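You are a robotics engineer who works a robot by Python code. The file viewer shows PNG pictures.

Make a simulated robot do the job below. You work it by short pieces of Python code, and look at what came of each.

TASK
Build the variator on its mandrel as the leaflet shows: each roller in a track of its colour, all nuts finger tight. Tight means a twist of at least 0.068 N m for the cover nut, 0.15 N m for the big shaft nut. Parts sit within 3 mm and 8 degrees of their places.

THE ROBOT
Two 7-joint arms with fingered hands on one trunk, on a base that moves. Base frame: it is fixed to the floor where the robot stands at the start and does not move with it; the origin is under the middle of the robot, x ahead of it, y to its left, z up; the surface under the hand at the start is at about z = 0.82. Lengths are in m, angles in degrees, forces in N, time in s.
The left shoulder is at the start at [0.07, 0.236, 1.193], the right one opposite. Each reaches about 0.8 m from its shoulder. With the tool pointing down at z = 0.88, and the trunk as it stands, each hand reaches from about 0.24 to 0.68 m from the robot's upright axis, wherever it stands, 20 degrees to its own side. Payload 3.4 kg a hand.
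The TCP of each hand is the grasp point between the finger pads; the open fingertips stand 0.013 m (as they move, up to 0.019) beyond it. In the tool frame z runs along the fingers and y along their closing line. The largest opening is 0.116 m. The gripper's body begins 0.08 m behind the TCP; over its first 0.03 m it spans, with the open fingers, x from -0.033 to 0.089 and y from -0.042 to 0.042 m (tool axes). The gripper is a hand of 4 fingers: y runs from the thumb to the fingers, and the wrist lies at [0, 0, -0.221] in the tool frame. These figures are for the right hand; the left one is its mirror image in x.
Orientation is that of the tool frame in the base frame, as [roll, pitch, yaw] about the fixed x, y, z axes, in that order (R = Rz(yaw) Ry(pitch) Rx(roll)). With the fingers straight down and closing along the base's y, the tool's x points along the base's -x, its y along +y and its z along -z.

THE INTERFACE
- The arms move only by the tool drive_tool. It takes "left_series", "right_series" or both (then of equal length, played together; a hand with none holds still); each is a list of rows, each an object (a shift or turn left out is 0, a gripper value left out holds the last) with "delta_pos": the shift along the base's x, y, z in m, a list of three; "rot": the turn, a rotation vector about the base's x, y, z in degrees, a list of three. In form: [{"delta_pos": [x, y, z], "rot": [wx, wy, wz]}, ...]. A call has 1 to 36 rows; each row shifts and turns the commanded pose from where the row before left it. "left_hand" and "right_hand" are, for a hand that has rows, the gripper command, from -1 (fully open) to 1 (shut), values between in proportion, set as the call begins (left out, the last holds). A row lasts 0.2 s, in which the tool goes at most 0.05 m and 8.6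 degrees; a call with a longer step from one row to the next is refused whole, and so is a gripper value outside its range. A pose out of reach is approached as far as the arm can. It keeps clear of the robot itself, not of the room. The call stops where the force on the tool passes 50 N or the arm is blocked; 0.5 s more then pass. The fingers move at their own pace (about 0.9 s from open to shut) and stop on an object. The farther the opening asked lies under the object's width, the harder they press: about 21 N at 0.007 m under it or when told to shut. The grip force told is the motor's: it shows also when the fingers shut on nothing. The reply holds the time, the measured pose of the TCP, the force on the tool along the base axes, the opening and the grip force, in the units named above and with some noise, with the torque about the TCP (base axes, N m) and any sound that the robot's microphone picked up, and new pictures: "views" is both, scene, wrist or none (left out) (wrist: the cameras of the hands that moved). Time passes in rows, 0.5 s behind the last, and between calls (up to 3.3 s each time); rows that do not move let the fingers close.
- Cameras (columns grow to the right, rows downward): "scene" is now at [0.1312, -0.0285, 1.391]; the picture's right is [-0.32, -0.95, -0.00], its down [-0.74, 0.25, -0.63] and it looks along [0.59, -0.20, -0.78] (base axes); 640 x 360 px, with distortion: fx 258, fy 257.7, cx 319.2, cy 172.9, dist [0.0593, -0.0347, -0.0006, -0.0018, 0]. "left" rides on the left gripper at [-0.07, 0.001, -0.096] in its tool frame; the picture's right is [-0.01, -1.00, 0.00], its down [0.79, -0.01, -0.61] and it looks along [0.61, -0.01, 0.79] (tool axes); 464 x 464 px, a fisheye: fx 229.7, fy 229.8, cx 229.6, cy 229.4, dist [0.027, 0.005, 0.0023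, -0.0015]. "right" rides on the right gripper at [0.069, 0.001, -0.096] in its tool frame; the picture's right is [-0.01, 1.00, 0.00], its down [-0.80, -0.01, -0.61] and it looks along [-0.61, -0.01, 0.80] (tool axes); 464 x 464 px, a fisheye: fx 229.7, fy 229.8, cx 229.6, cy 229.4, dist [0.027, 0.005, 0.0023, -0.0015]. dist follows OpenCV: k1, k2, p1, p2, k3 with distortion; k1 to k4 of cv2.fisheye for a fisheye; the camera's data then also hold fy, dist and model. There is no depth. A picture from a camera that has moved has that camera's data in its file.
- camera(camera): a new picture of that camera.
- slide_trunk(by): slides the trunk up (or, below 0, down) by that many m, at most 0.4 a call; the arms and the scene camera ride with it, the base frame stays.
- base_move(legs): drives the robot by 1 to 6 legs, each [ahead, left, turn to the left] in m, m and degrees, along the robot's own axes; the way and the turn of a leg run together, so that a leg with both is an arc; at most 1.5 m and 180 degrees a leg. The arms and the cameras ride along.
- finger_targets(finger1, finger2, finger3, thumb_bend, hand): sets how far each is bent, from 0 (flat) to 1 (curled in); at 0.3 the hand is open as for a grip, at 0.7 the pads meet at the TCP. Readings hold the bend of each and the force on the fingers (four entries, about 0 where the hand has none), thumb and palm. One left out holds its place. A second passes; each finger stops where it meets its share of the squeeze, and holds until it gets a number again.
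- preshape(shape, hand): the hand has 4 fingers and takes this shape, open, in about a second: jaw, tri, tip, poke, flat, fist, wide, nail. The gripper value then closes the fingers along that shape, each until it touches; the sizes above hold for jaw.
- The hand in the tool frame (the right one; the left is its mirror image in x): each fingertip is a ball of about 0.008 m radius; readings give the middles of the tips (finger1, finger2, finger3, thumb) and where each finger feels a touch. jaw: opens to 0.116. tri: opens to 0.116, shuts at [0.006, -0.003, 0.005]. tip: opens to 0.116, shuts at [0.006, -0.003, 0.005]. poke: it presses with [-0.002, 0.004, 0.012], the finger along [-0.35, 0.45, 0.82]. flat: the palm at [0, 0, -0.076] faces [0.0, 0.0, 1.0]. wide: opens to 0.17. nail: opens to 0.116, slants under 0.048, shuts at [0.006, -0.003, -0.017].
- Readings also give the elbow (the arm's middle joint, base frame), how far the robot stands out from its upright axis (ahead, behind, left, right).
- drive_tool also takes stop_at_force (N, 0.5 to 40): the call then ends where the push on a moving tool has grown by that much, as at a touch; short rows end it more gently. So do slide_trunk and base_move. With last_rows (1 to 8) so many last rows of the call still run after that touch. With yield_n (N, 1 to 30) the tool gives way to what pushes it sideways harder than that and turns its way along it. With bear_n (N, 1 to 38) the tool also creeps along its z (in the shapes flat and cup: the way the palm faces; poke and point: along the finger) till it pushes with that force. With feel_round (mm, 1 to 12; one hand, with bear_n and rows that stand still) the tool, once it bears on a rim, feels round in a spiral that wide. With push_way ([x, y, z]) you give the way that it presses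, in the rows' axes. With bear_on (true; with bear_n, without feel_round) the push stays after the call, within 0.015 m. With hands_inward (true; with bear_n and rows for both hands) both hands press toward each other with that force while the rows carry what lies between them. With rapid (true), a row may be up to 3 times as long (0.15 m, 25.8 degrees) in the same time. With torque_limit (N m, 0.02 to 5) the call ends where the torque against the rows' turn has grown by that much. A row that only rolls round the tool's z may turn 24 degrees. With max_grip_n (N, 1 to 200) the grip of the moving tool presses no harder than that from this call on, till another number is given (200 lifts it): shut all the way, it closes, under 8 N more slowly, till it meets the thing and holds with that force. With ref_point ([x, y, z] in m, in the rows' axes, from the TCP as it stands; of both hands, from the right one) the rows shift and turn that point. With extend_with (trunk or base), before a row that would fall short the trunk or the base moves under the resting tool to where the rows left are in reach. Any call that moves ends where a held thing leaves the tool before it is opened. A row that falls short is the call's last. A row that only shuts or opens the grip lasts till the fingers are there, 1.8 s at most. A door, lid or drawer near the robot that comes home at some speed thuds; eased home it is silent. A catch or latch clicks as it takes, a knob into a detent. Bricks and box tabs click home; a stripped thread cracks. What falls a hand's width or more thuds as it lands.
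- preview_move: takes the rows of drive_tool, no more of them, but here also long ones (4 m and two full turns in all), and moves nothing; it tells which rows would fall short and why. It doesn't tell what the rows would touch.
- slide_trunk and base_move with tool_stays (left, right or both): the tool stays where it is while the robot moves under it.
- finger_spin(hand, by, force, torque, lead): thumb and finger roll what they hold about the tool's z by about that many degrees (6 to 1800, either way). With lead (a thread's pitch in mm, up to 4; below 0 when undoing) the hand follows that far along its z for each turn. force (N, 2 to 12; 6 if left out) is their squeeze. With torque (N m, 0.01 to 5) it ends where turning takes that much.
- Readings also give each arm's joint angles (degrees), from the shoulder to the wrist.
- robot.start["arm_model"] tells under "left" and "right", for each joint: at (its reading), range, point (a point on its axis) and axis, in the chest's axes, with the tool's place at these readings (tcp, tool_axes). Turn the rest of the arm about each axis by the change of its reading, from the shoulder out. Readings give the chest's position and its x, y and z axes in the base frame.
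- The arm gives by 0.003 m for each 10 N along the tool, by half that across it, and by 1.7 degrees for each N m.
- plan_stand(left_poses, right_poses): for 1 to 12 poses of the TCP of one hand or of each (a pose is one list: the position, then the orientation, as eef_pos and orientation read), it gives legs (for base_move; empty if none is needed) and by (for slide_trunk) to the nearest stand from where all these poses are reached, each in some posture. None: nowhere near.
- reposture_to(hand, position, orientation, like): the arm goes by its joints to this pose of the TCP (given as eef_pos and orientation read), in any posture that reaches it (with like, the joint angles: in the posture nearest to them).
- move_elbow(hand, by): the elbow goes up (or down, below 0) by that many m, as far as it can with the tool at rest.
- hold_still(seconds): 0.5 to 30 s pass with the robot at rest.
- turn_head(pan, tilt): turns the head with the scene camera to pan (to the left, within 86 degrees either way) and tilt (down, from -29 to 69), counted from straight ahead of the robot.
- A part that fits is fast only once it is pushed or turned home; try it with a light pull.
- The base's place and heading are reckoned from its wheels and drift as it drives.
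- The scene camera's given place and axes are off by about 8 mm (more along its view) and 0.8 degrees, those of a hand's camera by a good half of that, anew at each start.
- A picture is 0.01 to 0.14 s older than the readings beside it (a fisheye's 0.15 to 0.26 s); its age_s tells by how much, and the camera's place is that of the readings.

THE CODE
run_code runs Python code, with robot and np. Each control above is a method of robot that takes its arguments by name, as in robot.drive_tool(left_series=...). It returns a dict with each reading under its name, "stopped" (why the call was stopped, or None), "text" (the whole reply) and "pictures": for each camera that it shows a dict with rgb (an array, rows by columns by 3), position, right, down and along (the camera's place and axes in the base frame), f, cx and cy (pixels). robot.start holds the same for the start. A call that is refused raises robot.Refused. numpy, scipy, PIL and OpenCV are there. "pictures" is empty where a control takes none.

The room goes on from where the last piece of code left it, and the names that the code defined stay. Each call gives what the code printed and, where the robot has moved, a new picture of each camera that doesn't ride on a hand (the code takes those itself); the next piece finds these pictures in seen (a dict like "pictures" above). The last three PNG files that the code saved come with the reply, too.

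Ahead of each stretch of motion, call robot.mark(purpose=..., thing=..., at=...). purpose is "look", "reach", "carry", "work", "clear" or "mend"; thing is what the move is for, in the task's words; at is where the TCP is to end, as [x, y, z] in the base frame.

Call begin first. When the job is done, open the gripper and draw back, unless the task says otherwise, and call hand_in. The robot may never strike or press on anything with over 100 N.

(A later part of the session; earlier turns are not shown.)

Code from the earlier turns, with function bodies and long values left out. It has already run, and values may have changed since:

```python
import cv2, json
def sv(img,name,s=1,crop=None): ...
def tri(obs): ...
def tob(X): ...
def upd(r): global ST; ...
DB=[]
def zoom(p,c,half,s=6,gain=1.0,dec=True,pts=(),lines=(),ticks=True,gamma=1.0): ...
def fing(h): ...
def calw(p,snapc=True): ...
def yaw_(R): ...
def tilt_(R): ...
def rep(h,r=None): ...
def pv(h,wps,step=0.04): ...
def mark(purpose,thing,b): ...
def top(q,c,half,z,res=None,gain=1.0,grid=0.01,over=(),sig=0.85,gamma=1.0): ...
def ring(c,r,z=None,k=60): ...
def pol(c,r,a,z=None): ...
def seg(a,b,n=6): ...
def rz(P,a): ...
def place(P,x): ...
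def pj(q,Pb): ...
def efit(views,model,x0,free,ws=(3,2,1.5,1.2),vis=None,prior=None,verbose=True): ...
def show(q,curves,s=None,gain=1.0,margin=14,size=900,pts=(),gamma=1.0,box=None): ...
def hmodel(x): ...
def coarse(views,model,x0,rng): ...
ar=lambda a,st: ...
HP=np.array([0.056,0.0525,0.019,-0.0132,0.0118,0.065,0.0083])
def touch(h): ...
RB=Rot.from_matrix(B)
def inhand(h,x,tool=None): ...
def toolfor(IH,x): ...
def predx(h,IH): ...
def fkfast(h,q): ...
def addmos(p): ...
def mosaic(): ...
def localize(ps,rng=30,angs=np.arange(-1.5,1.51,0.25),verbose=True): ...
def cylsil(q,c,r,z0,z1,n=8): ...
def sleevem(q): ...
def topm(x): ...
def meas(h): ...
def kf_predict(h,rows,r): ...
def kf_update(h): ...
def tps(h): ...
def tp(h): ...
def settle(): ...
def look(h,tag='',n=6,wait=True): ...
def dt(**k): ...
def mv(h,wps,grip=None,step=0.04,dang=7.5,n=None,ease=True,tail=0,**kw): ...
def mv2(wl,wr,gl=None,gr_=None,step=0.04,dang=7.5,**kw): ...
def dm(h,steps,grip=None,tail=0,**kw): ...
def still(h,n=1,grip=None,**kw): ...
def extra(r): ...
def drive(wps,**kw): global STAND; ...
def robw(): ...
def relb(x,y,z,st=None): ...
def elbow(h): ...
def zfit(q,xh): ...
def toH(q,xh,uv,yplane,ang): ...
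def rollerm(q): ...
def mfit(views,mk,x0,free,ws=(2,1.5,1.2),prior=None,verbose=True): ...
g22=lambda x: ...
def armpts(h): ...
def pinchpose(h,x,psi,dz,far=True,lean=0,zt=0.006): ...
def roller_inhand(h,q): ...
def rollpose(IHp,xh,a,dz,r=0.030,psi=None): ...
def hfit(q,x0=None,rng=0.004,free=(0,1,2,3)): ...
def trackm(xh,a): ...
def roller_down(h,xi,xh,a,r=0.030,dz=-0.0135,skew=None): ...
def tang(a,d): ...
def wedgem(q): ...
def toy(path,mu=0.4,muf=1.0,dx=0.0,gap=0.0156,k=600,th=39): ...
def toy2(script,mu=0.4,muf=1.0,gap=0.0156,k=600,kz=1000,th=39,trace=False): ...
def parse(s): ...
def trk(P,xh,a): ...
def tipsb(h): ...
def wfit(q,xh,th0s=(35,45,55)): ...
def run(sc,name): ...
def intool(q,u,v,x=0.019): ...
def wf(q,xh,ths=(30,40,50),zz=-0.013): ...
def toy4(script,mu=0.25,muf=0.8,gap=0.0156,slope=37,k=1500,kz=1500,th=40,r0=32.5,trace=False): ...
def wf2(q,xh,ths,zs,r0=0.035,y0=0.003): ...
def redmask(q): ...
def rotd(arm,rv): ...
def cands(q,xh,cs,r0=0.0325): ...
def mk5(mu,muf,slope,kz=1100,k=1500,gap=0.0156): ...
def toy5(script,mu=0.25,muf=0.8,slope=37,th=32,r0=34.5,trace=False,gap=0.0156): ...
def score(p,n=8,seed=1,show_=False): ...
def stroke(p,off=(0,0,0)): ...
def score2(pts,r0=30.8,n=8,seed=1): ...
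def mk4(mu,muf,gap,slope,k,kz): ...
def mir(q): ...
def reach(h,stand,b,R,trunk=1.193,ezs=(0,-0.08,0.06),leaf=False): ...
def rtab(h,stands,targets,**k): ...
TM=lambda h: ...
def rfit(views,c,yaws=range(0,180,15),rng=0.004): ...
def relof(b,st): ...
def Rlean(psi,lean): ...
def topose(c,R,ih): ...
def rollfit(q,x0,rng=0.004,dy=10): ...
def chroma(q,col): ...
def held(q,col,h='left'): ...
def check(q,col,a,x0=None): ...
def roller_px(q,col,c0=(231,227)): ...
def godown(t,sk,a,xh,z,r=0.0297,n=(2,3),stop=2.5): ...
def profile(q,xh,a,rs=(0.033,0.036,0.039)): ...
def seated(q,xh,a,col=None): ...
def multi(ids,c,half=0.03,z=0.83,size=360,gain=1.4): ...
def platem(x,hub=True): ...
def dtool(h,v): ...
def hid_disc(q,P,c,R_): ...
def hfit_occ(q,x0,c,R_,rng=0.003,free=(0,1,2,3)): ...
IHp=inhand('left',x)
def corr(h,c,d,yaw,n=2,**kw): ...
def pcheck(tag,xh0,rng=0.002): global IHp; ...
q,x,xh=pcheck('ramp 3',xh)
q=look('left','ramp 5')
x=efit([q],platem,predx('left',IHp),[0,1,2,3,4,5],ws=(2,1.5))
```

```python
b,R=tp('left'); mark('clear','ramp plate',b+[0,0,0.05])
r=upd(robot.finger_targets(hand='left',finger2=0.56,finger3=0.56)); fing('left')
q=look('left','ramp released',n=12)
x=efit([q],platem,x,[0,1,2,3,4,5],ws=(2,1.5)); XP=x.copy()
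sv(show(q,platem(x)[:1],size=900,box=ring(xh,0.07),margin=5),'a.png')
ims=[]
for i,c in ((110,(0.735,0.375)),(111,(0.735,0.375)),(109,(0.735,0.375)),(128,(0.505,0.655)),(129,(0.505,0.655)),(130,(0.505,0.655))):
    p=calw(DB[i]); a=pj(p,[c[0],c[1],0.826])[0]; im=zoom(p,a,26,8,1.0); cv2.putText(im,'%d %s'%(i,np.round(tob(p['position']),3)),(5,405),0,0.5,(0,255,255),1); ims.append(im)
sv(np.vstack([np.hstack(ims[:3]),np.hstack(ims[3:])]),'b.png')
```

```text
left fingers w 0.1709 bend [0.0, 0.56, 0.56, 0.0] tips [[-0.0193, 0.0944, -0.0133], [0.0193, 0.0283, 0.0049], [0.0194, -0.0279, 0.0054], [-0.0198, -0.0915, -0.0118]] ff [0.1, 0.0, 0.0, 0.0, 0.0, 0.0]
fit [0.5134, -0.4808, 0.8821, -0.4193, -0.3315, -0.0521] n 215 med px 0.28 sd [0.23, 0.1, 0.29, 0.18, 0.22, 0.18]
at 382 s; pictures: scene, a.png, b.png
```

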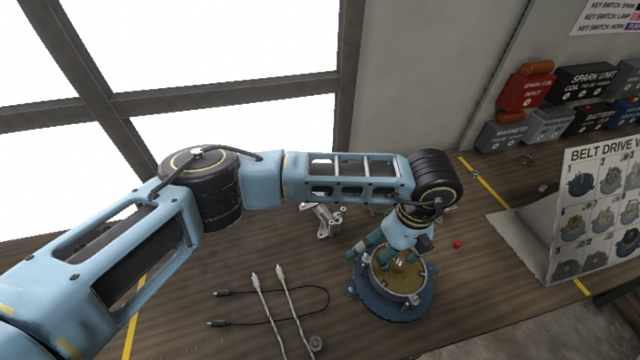

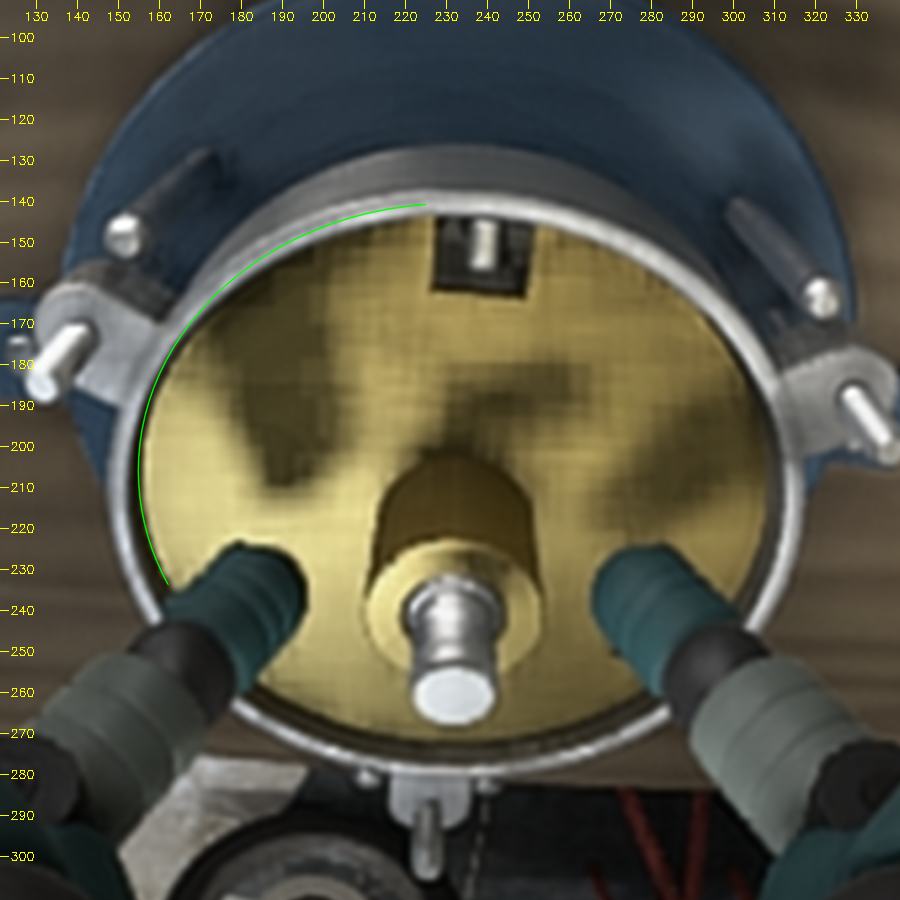

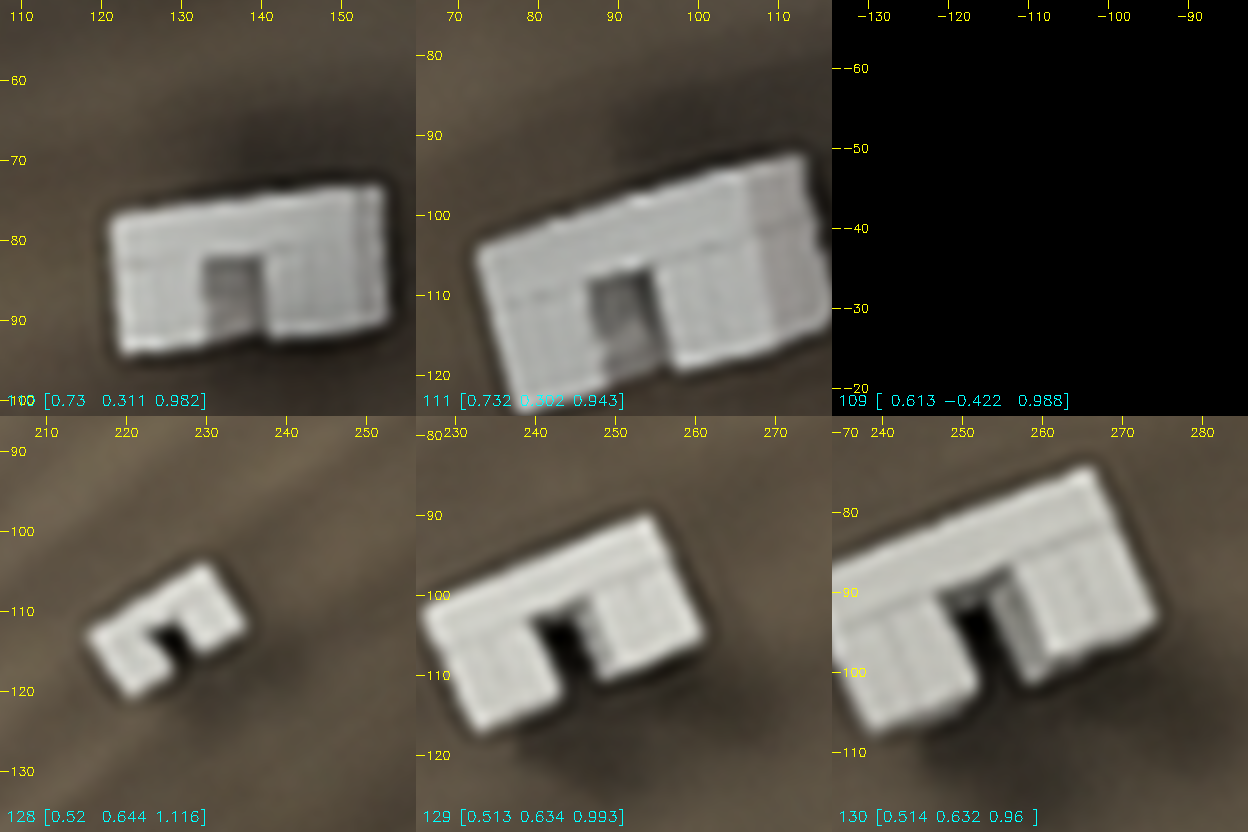

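```python
SP=[0.0100,0.0055,0.0023,0.0065]   # half width, half depth, slot half width, slot depth
def slidem(x):
    # local x: toward the open side of the slot (outward in the housing)
    w,d,s,sd=x[6:10] if len(x)>6 else SP; e=0.0008
    L=[seg((-d,-w+e,0),(-d,w-e,0),16)]
    for k in (-1,1):
        L+=[seg((-d+e,k*w,0),(d-e,k*w,0),9),seg((d,k*(s+e),0),(d,k*(w-e),0),7),seg((d-sd+e,k*s,0),(d-e,k*s,0),6)]
    L+=[seg((d-sd,-s+e,0),(d-sd,s-e,0),4)]
    return [place(P,x) for P in L]
vC=[calw(DB[i]) for i in (128,129,130)]; vA=[calw(DB[i]) for i in (110,111)]
cC=[[(214.7,113.0),(229.7,103.6),(235.2,112.2),(220.4,121.5)],[(226.6,101.6),(254.4,89.6),(261.3,105.2),(232.8,117.6)]]
for k in range(4):
    X,e=tri([(vC[0],*cC[0][k]),(vC[1],*cC[1][k])]); print(np.round(tob(X),4),np.round(e,2).tolist())
xs=efit(vC,slidem,np.r_[0.505,0.654,0.835,0,0,0,SP],[0,1,2,3],ws=(3,2))
ims=[]
for i,c in ((0,(0.505,0.655)),(110,(0.505,0.655)),(111,(0.505,0.655)),(128,(0.735,0.375)),(0,(0.735,0.375)),(127,(0.735,0.375)),(51,(0.645,-1.01)),(138,(0.645,-1.01))):
    p=calw(DB[i]); a=pj(p,[c[0],c[1],0.828])[0]; im=zoom(p,a,13,12,1.0); cv2.putText(im,'%d %s'%(i,np.round(tob(p['position']),3)),(5,305),0,0.5,(0,255,255),1); ims.append(im)
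sv(np.vstack([np.hstack(ims[:4]),np.hstack(ims[4:])]),'b.png')
```

```text
[0.4978 0.6396 0.8493] [[0.41, 0.32], [-0.68, -0.7]]
[0.4978 0.6597 0.8376] [[0.19, 0.2], [-0.28, -0.41]]
[0.5095 0.6588 0.8391] [[-0.03, -0.06], [0.04, 0.11]]
[0.5086 0.6386 0.8425] [[0.0, 0.01], [-0.01, -0.02]]
fit [0.5031, 0.6524, 0.834, 1.1317, 0.0, 0.0, 0.01, 0.0055, 0.0023, 0.0065] n 165 med px 0.40 sd [0.22, 0.35, 2.09, 1.37]
at 382 s; pictures: b.png
```

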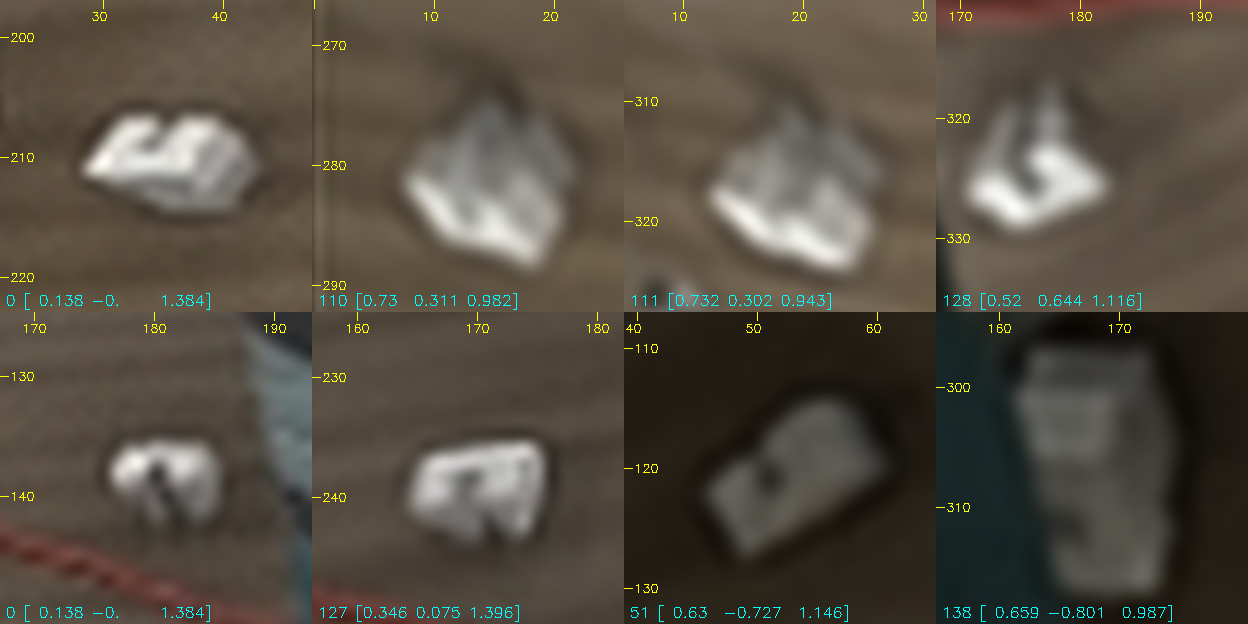

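```python
X,e=tri([(vC[1],243.5,103.0),(calw(DB[110]),13.8,285.3),(calw(DB[111]),18.3,320.7),(calw(DB[0]),34.0,209.0)]); print(tob(X),np.round(e,2).tolist())
X,e=tri([(vA[0],136.0,84.0),(calw(DB[128]),176.5,325.8),(calw(DB[127]),170.2,237.8),(calw(DB[0]),180.5,137.5)]); print(tob(X),np.round(e,2).tolist())
for z in (0.834,0.837,0.840):
    xs=efit(vC,slidem,np.r_[0.5031,0.6524-(z-0.834)*0.11,z,1,0,0,SP],[0,1,3,6,7,8,9],ws=(2,1.5,1.2))
xsC=efit(vC,slidem,np.r_[0.5031,0.652,0.837,1,0,0,SP],[0,1,3,6,7,8,9],ws=(2,1.5,1.2))
sv(np.hstack([show(v,slidem(xsC),size=300,margin=5) for v in vC[1:]+[calw(DB[110]),calw(DB[0])]]),'a.png')
```

```text
[0.5023 0.6486 0.8367] [[-1.58, -0.26], [-0.62, -0.46], [0.5, -0.16], [-0.47, -0.12]]
[0.7295 0.3696 0.8351] [[0.65, -0.16], [-0.18, -0.54], [-0.27, -0.07], [0.06, -0.29]]
fit [0.5027, 0.652, 0.834, -3.5593, 0.0, 0.0, 0.0094, 0.0061, 0.0016, 0.0072] n 176 med px 0.27 sd [0.09, 0.14, 0.78, 0.19, 0.09, 0.14, 0.35]
fit [0.503, 0.6518, 0.837, -3.7182, 0.0, 0.0, 0.01, 0.0059, 0.0012, 0.0076] n 170 med px 0.18 sd [0.1, 0.1, 0.77, 0.17, 0.1, 0.12, 0.25]
fit [0.5033, 0.6513, 0.84, -3.64, 0.0, 0.0, 0.0097, 0.0058, 0.0012, 0.0073] n 176 med px 0.28 sd [0.09, 0.11, 0.79, 0.19, 0.09, 0.13, 0.26]
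fit [0.503, 0.6518, 0.837, -3.7196, 0.0, 0.0, 0.01, 0.006, 0.0013, 0.0076] n 170 med px 0.21 sd [0.09, 0.11, 0.77, 0.17, 0.09, 0.13, 0.25]
at 382 s; pictures: a.png
```

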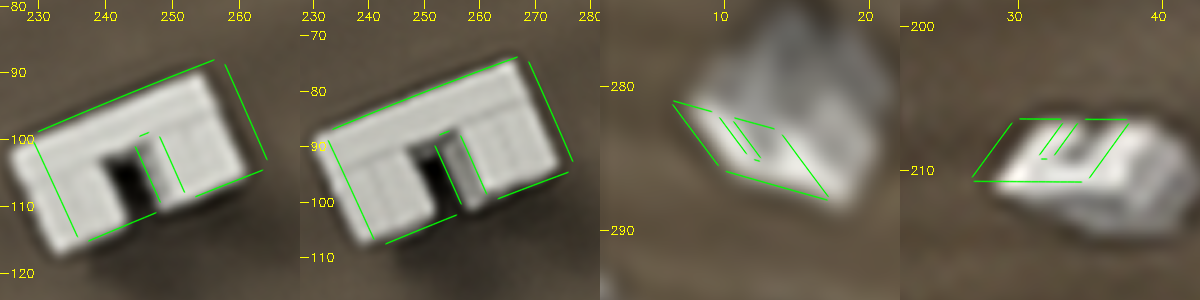

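```python
def sfit(q,x0,rng=0.003,dy=8,free=(0,1,3)):
    x1=coarse([q],slidem,x0,{0:ar(rng,0.0007),1:ar(rng,0.0007),3:ar(dy,4)}) if rng else x0
    return efit([q],slidem,x1,list(free),ws=(1.5,1.2))
SP=[0.0102,0.0055,0.0023,0.0068]
ims=[]
for v,x0 in [(v,np.r_[0.503,0.6497,0.836,-3,0,0,SP]) for v in vC[1:]]+[(v,np.r_[0.7305,0.3705,0.836,180,0,0,SP]) for v in vA]:
    xs=sfit(v,x0,0.003,12); xs=efit([v],slidem,xs,[0,1,3,6,7,8,9],ws=(1.5,1.2)); ims.append(show(v,slidem(xs),size=320,margin=6))
sv(np.hstack(ims),'a.png')
```

```text
fit [0.5029, 0.6495, 0.836, -3.3007, 0.0, 0.0, 0.0102, 0.0055, 0.0023, 0.0068] n 63 med px 0.26 sd [0.14, 0.13, 1.24]
fit [0.5032, 0.6494, 0.836, -3.5975, 0.0, 0.0, 0.0103, 0.0059, 0.0025, 0.0072] n 64 med px 0.13 sd [0.09, 0.12, 0.77, 0.13, 0.09, 0.29, 0.39]
fit [0.5024, 0.6507, 0.836, -3.5492, 0.0, 0.0, 0.0102, 0.0055, 0.0023, 0.0068] n 62 med px 0.26 sd [0.11, 0.09, 0.99]
fit [0.5026, 0.6506, 0.836, -3.9699, 0.0, 0.0, 0.0102, 0.0058, 0.0026, 0.0073] n 64 med px 0.13 sd [0.1, 0.09, 0.67, 0.09, 0.1, 0.17, 0.27]
fit [0.7297, 0.3694, 0.836, 179.2043, 0.0, 0.0, 0.0102, 0.0055, 0.0023, 0.0068] n 64 med px 0.27 sd [0.14, 0.13, 1.11]
fit [0.7294, 0.3694, 0.836, 178.7077, 0.0, 0.0, 0.0102, 0.0059, 0.0026, 0.0071] n 64 med px 0.04 sd [0.08, 0.1, 0.7, 0.14, 0.08, 0.13, 0.3]
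fit [0.7296, 0.3705, 0.836, 176.8592, 0.0, 0.0, 0.0102, 0.0055, 0.0023, 0.0068] n 64 med px 0.28 sd [0.13, 0.12, 1.12]
fit [0.7296, 0.3705, 0.836, 178.5594, 0.0, 0.0, 0.0103, 0.0058, 0.0025, 0.0071] n 64 med px 0.04 sd [0.07, 0.09, 0.6, 0.12, 0.07, 0.13, 0.33]
at 382 s; pictures: a.png
```

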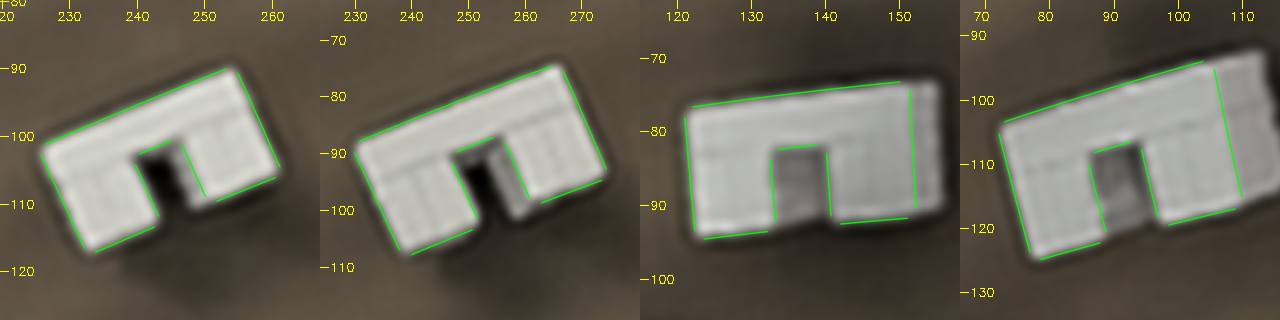

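```python
SP=[0.0102,0.0058,0.00255,0.0071]
print(HP)
def hvis(x): 
    L=hmodel(x); return L[:3]+[L[3][:30],L[3][90:]]+L[6:]
print([ (len(P),np.round(np.degrees(np.arctan2(*(P[0]-xh[:3])[[1,0]])))) for P in hmodel(xh)])
def hm2(x):
    L=hmodel(x); return L[:4]+L[6:]
xh=efit([q],hm2,xh,[0,1,2,3],ws=(2,1.5,1.2))
c=pol(xh,0.046,0)
over=[rz(seg((r_,-0.012,0),(r_,-0.009,0),2),xh[3]+90)+xh[:3]+[0,0,-0.003] for r_ in (0.040,0.045,0.050)]+[rz(seg((0.035,y_,0),(0.037,y_,0),2),xh[3]+90)+xh[:3]+[0,0,-0.003] for y_ in (-0.0066,-0.002,0,0.002,0.0066)]
im1=top(q,c,0.014,xh[2]-0.003,over=over,grid=0.005,gain=1.3)
sv(im1,'a.png')
v=calw(DB[111]); xs=np.r_[0.7296,0.3705,0.836,178.56,0,0]
sv(show(v,slidem(xs)+[place(seg((-0.0058,0.0102,-dz),(-0.009,0.0102,-dz),2),xs) for dz in (0,0.004,0.008,0.012)],size=700,margin=8,gamma=1.8),'b.png')
```

```text
[ 0.056   0.0525  0.019  -0.0132  0.0118  0.065   0.0083]
[(40, np.float64(-49.0)), (40, np.float64(71.0)), (40, np.float64(-169.0)), (120, np.float64(-90.0)), (50, np.float64(-90.0)), (36, np.float64(-90.0)), (24, np.float64(-68.0)), (24, np.float64(52.0)), (24, np.float64(172.0))]
fit [0.5122, -0.4813, 0.8868, -89.5476, 0.0, 0.0] n 293 med px 0.25 sd [0.1, 0.07, 0.12, 0.12]
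at 382 s; pictures: a.png, b.png
```

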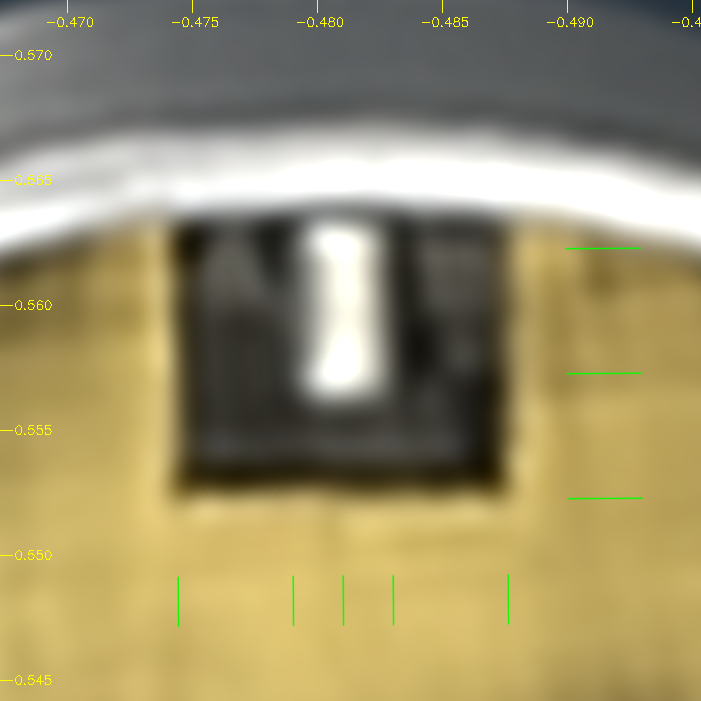

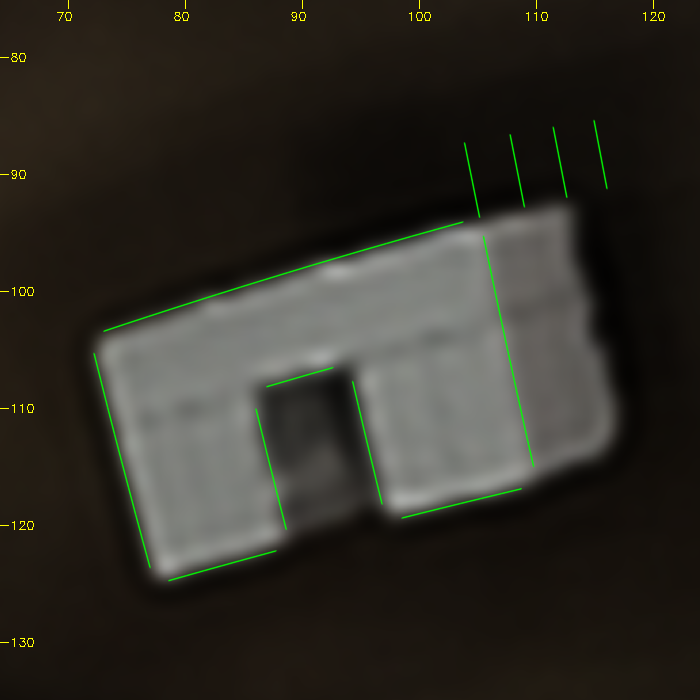

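```python
XH=np.r_[0.5124,-0.4812,0.8868,-89.6,0,0]
xs=np.r_[0.7296,0.370,0.836,178.6,0,0]
TIP=np.array([0.019,0,0.0055])
def slide_grasp(xs,lean,back=0.0025,down=0.0022):
    R=Rlean(xs[3]-180,lean); g=place(np.array([[-back,0,-down]]),xs)[0]; return topose(g,R,TIP),R
Pg,Rg=slide_grasp(xs,-20); print(Pg,reach('left',robw(),Pg,Rg))
b,R=tp('left')
W=[(b+[0,0,0.05],R),((0.57,-0.26,0.99),Rlean(2,-5)),((0.655,-0.02,0.98),Rlean(0,-12)),((0.71,0.22,0.95),Rg),(Pg+[0,0,0.04],Rg)]
pv('left',W)
r=mv('left',W[:1],step=0.03)
qp=look('left','plate seated'); 
mark('reach','slide',Pg)
r=mv('left',W[1:],step=0.045)
q=look('left','slideA hover'); xs=sfit(q,xs,0.004,4)
sv(zoom(qp,pj(qp,XH[:3])[0],85,5,1.0),'a.png'); sv(q['rgb'],'b.png',2); sv(show(q,slidem(xs),size=500,margin=30),'c.png')
```

```text
[0.7481 0.3695 0.8455] (np.float64(15.449619895796609), array([ -26.6109,  105.4964,  -50.5005,   55.8992,    8.2795,   37.611 , -154.061 ]), 1, 0.06)
preview left : every row is in reach
left t=382.9 at [ 0.5309 -0.4794  0.9552] yaw 4.2 tilt [0.6 0.8] F [0.7 0.3 0.4] M [-0.    0.04  0.  ] w 0.1709 g 0.1 j [ 82   0 -84  83 -99  95  21]
  >> stops so far: 1
left t=388.3 at [0.7481 0.3695 0.8855] yaw -1.4 tilt [19.6 -0.5] F [-0.4  0.4  0.2] M [-0.02  0.   -0.01] w 0.1709 g 0.0 j [  89  104 -113   56  -64   53 -123]
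  >> stops so far: 1
fit [0.7286, 0.369, 0.836, 180.0303, 0.0, 0.0] n 64 med px 0.19 sd [0.17, 0.12, 1.25]
at 389 s; pictures: scene, a.png, b.png, c.png
```

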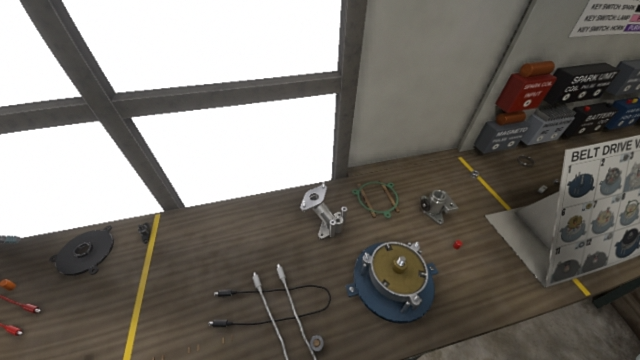

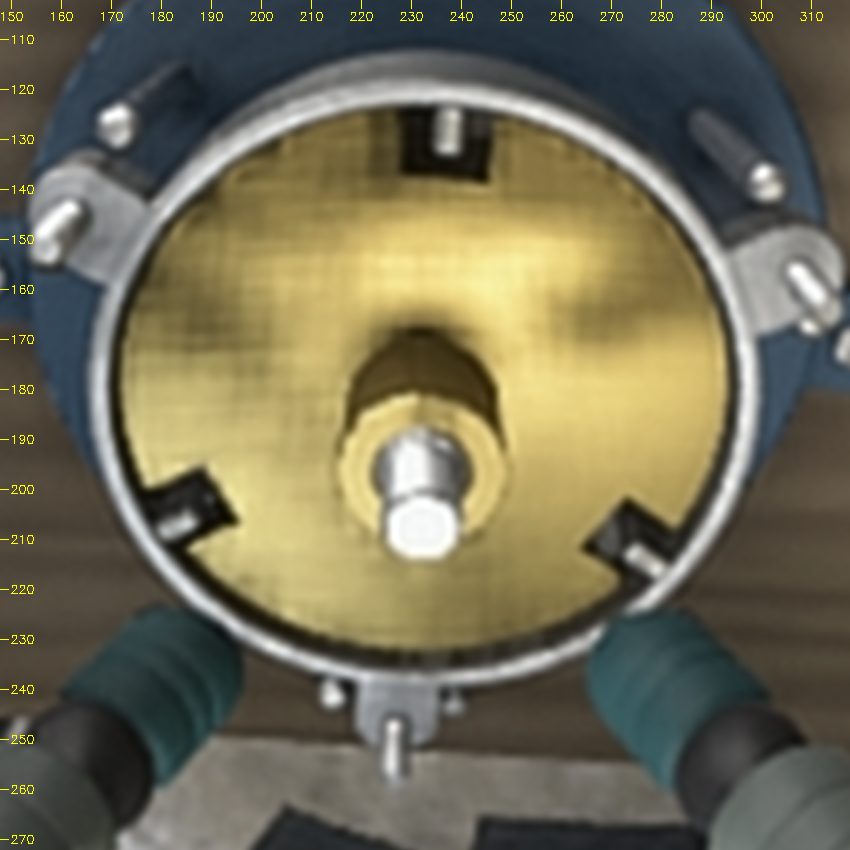

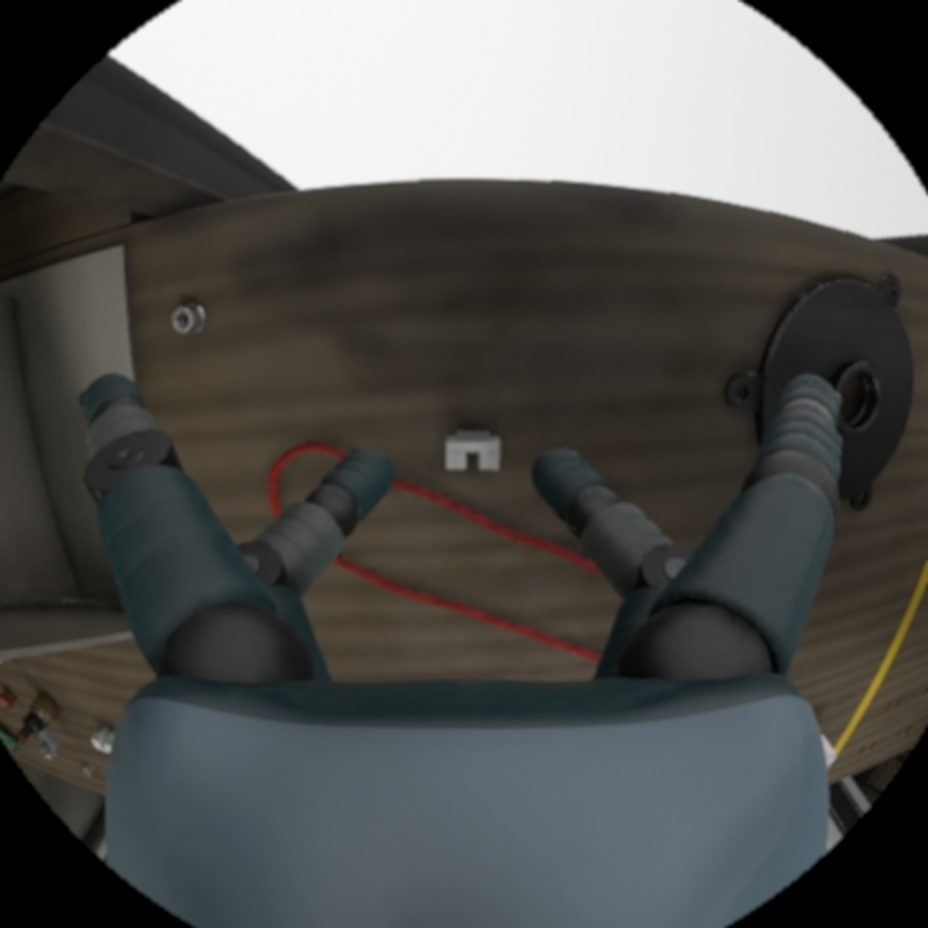

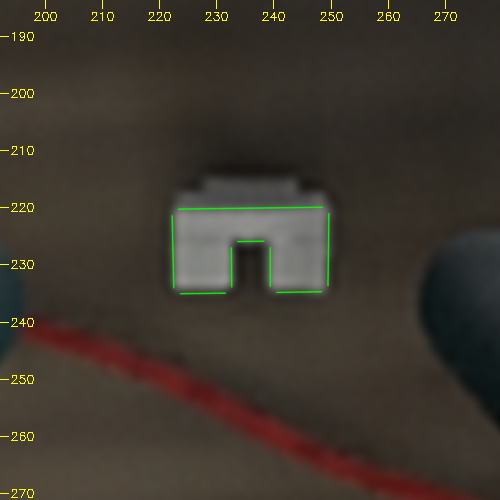

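```python
def sgrip_err(xs,back=0.0025,down=0.0022):
    g=place(np.array([[-back,0,-down]]),xs)[0]; b,R=tp('left'); T=tipsb('left')[1:3].mean(0); e=g-(b+(RB*R).apply(TIP))
    print('grasp point minus tips, bench mm',np.round(e*1e3,1),'yaw err %.1f'%((xs[3]-180-yaw_(R)+180)%360-180)); return e,(xs[3]-180-yaw_(R)+180)%360-180
e,dy=sgrip_err(xs); rep('left')
b,R=tp('left'); T=b+(RB*R).apply(TIP)
r=corr('left',T,e*[0.7,0.7,1],dy*0.6,n=4,stop_at_force=4)
q=look('left','slideA down'); xs=sfit(q,xs,0.002,4); e,dy=sgrip_err(xs); fing('left')
sv(show(q,slidem(xs),size=700,margin=35,gain=1.3),'c.png')
```

```text
grasp point minus tips, bench mm [ -2.6  -4.  -36.3] yaw err 1.3
left t=388.8 at [0.7497 0.3727 0.8817] yaw -1.3 tilt [19.4 -0.6] F [1.2 0.4 0. ] M [-0.03 -0.02 -0.02] w 0.1709 g 0.0 j [  89  104 -113   56  -64   53 -123]
left t=391.7 at [0.7479 0.3701 0.8454] yaw -0.5 tilt [19.4 -0.4] F [-0.6  0.2  0. ] M [ 0.01 -0.01  0.03] w 0.1709 g 0.1 j [  89  101 -122   54  -56   47 -126]
  >> stops so far: 1
fit [0.729, 0.3707, 0.836, 177.9866, 0.0, 0.0] n 64 med px 0.21 sd [0.16, 0.09, 1.33]
grasp point minus tips, bench mm [-0.1  0.7 -0.8] yaw err -1.3
left fingers w 0.1709 bend [0.0, 0.56, 0.56, 0.0] tips [[-0.0193, 0.0944, -0.0133], [0.0193, 0.0283, 0.0049], [0.0194, -0.0289, 0.0055], [-0.0198, -0.0915, -0.0118]] ff [0.0, 0.0, 0.0, 0.1, 0.1, 0.1]
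at 392 s; pictures: scene, c.png
```

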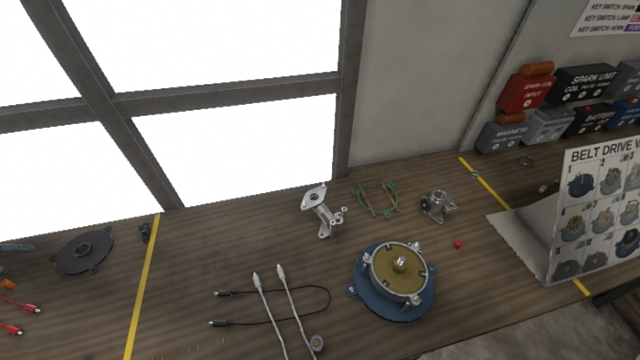

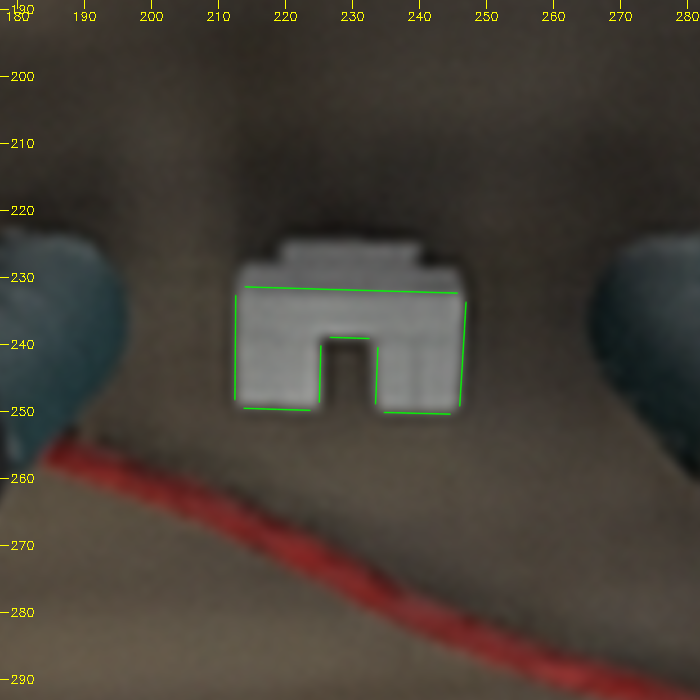

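```python
r=dm('left',[([0,0.0005,-0.001],0,1)])
r=upd(robot.finger_targets(hand='left',finger2=0.665,finger3=0.665)); fing('left')
q=look('left','slideA grip',wait=True); xs=sfit(q,xs,0.002,4); IHs=inhand('left',xs); fing('left'); touch('left'); print(np.round(IHs[0]*1e3,1))
sv(show(q,slidem(xs),size=700,margin=25,gain=1.3),'c.png')
```

```text
left t=393.1 at [0.7475 0.3702 0.8452] yaw -0.7 tilt [19.4 -0.6] F [ 0.  -0.5 -0.1] M [-0.01 -0.01  0.03] w 0.1709 g 0.0 j [  89  101 -123   54  -56   47 -126]
  >> stops so far: 1
left fingers w 0.1709 bend [0.0, 0.64, 0.64, 0.0] tips [[-0.0193, 0.0944, -0.0133], [0.0202, 0.0159, 0.0053], [0.0196, -0.0162, 0.0058], [-0.0198, -0.0915, -0.0118]] ff [0.1, 6.0, 5.9, 0.0, 0.0, 0.1]
fit [0.7297, 0.37, 0.836, 179.1205, 0.0, 0.0] n 61 med px 0.21 sd [0.13, 0.14, 1.2]
left fingers w 0.1709 bend [0.0, 0.65, 0.64, 0.0] tips [[-0.0193, 0.0944, -0.0133], [0.0202, 0.0159, 0.0053], [0.0196, -0.0162, 0.0058], [-0.0198, -0.0915, -0.0118]] ff [0.0, 6.4, 6.4, 0.0, 0.0, 0.0]
touch [None, [0.0187, 0.0102, 0.0054], [0.0193, -0.01, 0.0061], None] meanF [0.56 0.37 0.29]
[19.8 -0.   3. ]
at 395 s; pictures: scene, c.png
```

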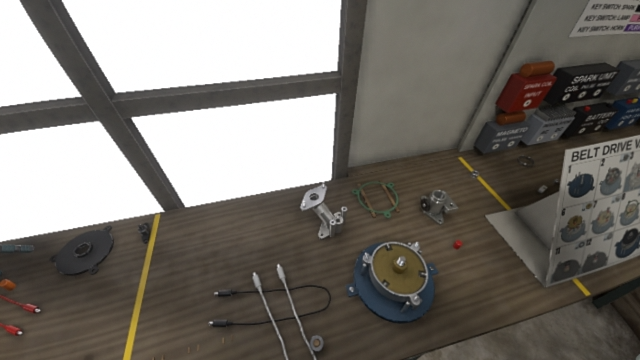

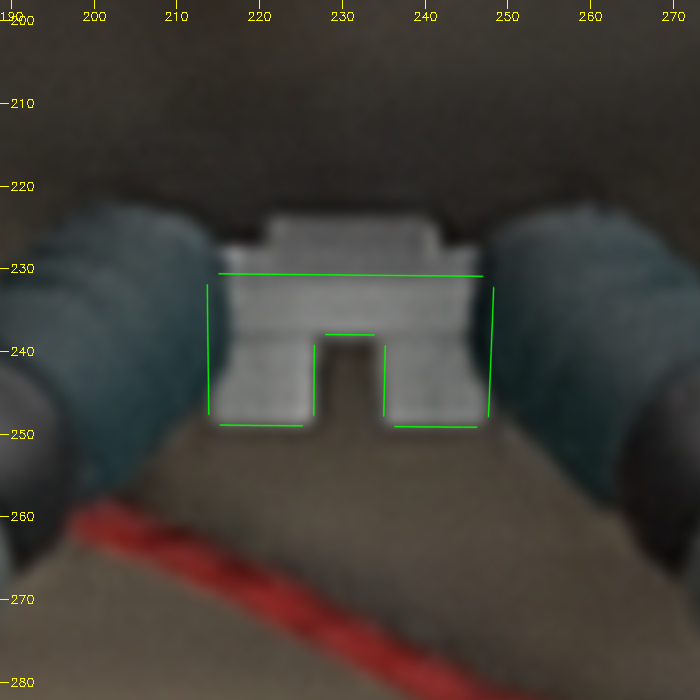

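```python
SP2=[0.0102,0.0058,0.00255,0.0071,0.0066,0.008,0.0154]
def slidem2(x,heldv=True):
    w,d,s,sd,f,hh,H=x[6:13] if len(x)>6 else SP2; e=0.0008
    L=[seg((-d,-f+e,-H),(-d,f-e,-H),12)]
    for k in (-1,1):
        L+=[seg((d,k*(s+e),0),(d,k*(w-e),0),8),seg((d-sd+e,k*s,0),(d-e,k*s,0),8),seg((-d,k*f,-hh-0.002),(-d,k*f,-H+0.002),4),seg((-d,k*(f+e),-hh),(-d,k*(w-0.0012),-hh),4)]
        L+=[seg((d-(0.0025 if heldv else 0.0105),k*w,0),(d-e,k*w,0),4 if heldv else 10)]
    L+=[seg((d-sd,-s+e,0),(d-sd,s-e,0),4),seg((-d,-w+0.002,0),(-d,w-0.002,0),8)]
    return [place(P,x) for P in L]
qd=calw(DB[q['id']-1]); x_=sfit(qd,xs,0.002,4)
x_=efit([qd],lambda x:slidem2(x,False),np.r_[x_,SP2],[0,1,3,6,7,8,9,10,11,12],ws=(1.5,1.2))
xs2=efit([q],slidem2,np.r_[xs,x_[6:]],[0,1,3],ws=(1.5,1.2))
xs3=efit([q],slidem2,np.r_[xs,x_[6:]],[0,1,2,3,4,5],ws=(1.5,1.2))
sv(np.hstack([show(qd,slidem2(x_,False),size=600,margin=8,gain=1.5),show(q,slidem2(xs2),size=600,margin=8,gain=1.5)]),'c.png')
```

```text
fit [0.7289, 0.3707, 0.836, 178.3008, 0.0, 0.0] n 64 med px 0.23 sd [0.16, 0.09, 1.33]
fit [0.7289, 0.3707, 0.836, 177.9526, 0.0, 0.0, 0.0102, 0.0055, 0.0023, 0.0069, 0.0067, 0.0088, 0.0168] n 92 med px 0.04 sd [0.17, 0.07, 0.59, 0.09, 0.17, 0.13, 0.24, 0.18, 1.08, 1.14]
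fit [0.7295, 0.37, 0.836, 179.281, 0.0, 0.0, 0.0102, 0.0055, 0.0023, 0.0069, 0.0067, 0.0088, 0.0168] n 80 med px 0.13 sd [0.07, 0.13, 0.69]
fit [0.7293, 0.3701, 0.8354, 180.3176, -2.4318, -0.0479, 0.0102, 0.0055, 0.0023, 0.0069, 0.0067, 0.0088, 0.0168] n 79 med px 0.08 sd [0.52, 0.13, 1.28, 0.9, 1.28, 0.86]
at 395 s; pictures: c.png
```

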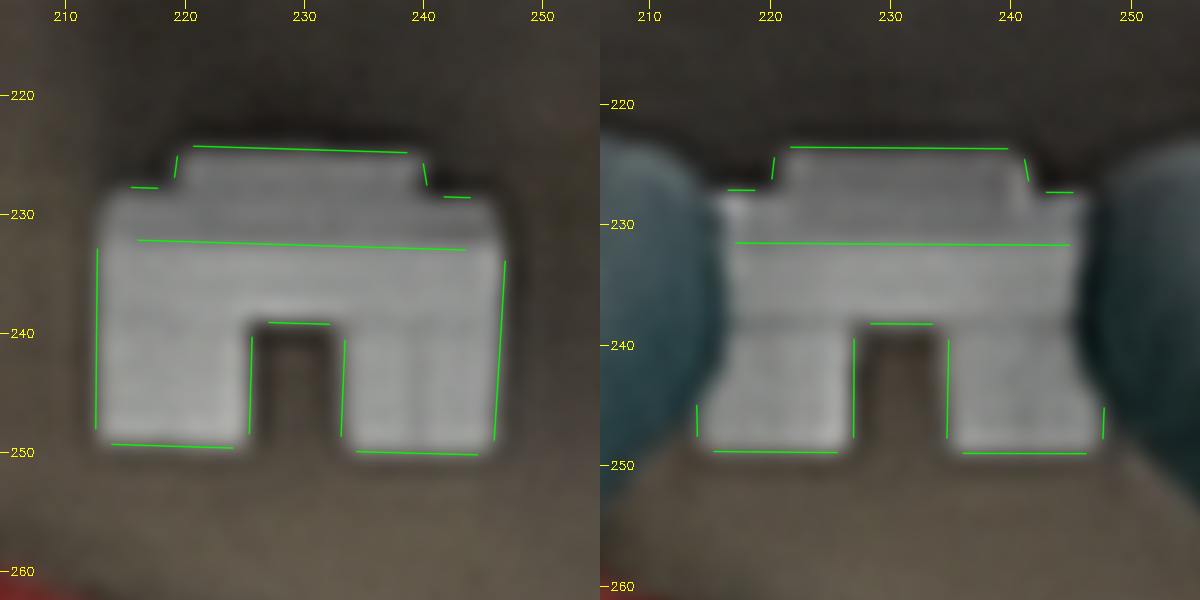

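```python
SP2=[0.0102,0.0055,0.0023,0.0069,0.0067,0.0082,0.0158]
xs=efit([q],slidem2,xs,[0,1,3],ws=(1.5,1.2)); IHs=inhand('left',xs)
RS=0.0455
def slide_target(xh,a,dz):
    aa=a+(xh[3]+90+60)%120-60; return np.r_[pol(xh,RS,aa,xh[2]+dz+0.0155),aa,0,0]
xt=slide_target(XH,120,0.006); Pd,Rd=toolfor(IHs,xt); print(Pd,yaw_(Rd),tilt_(Rd),reach('left',robw(),Pd,Rd))
b,R=tp('left')
W=[(b+[-0.003,0,0.04],R),((0.705,0.22,0.96),Rlean(-5,-20)),((0.655,-0.02,0.98),Rlean(-20,-20)),((0.56,-0.26,0.985),Rlean(-45,-20)),(Pd+[0,0.01,0.04],Rd),(Pd,Rd)]
pv('left',W)
mark('carry','slide',Pd-[0,0,0.014])
r=mv('left',W,step=0.042)
q=look('left','slideA over notch',n=10); fing('left')
sv(zoom(q,(231,190),100,4.5,1.0),'a.png')
```

```text
fit [0.7296, 0.37, 0.836, 179.1701, 0.0, 0.0] n 79 med px 0.16 sd [0.09, 0.14, 0.75]
[ 0.4984 -0.4572  0.9178] -59.5493000496963 [  9.5374 -16.8839] (np.float64(32.746380683665876), array([  91.2497,    9.7464, -103.0966,  110.8409, -112.4381,   70.1026,  -18.2181]), 1, 0)
preview left : left hand would fall short: row 13, 14, 15, 16, 17, 18, 19, 20, 21, 22, 23 (row 13: joint 4 at its end (1 is at the shoulder); short by 0.04 m and 4.0 degrees; another posture of the arm reaches the last pose; with extend_with the robot looks for a place from which the rows are in reach)
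left t=398.0 at [ 0.6544 -0.0234  0.9838] yaw -20.3 tilt [18.2 -6.8] F [1.1 0.7 0.6] M [-0.04 -0.01 -0.02] w 0.1709 g 6.0 j [  77  114  -81  144 -100   68  -53]
  >> left hand out of reach, approached as far as the arm can: row 12 (row 12: joint 4 at its end (1 is at the shoulder); short by 0.022 m and 2.0 degrees)
  >> stops so far: 1
left fingers w 0.1709 bend [0.0, 0.65, 0.64, 0.0] tips [[-0.0193, 0.0944, -0.0133], [0.0193, 0.0151, 0.0059], [0.0196, -0.0162, 0.0058], [-0.0198, -0.0915, -0.0118]] ff [0.1, 6.3, 6.1, 0.1, 0.0, 0.2]
at 398 s; pictures: scene, a.png
```

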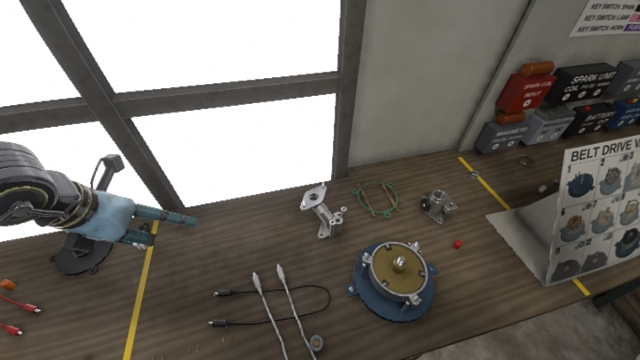

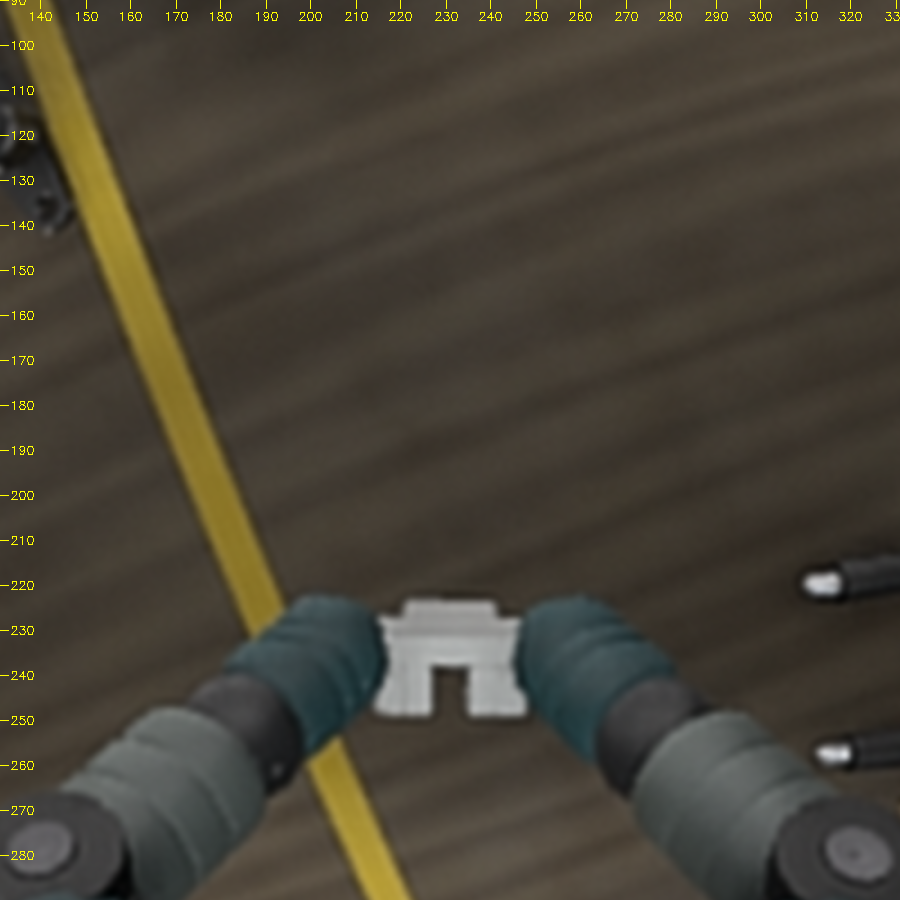

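```python
def go(h,W,step=0.042,**kw):
    r=pv(h,W,step)
    if 'every row is in reach' not in r['text']: print('NOT MOVED'); return None
    return mv(h,W,step=step,**kw)
W=[((0.655,-0.10,0.98),Rlean(-28,-12)),((0.575,-0.27,0.98),Rlean(-45,-10)),(Pd+[0,0.01,0.04],Rd),(Pd,Rd)]
r=go('left',W)
if r:
    q=look('left','slideA over notch',n=10); fing('left')
    sv(zoom(q,(231,190),100,4.5,1.0),'a.png')
```

```text
preview left : every row is in reach
left t=402.4 at [ 0.4984 -0.4572  0.9178] yaw -59.5 tilt [  9.5 -16.9] F [0.2 0.1 0.2] M [-0.02  0.01  0.  ] w 0.1709 g 6.6 j [  75   13  -91  112 -123   82  -24]
  >> stops so far: 1
left fingers w 0.1709 bend [0.0, 0.65, 0.64, 0.0] tips [[-0.0193, 0.0944, -0.0133], [0.0193, 0.0151, 0.0059], [0.0196, -0.0162, 0.0058], [-0.0198, -0.0915, -0.0118]] ff [0.1, 6.3, 6.2, 0.0, 0.0, 0.0]
at 403 s; pictures: scene, a.png
```

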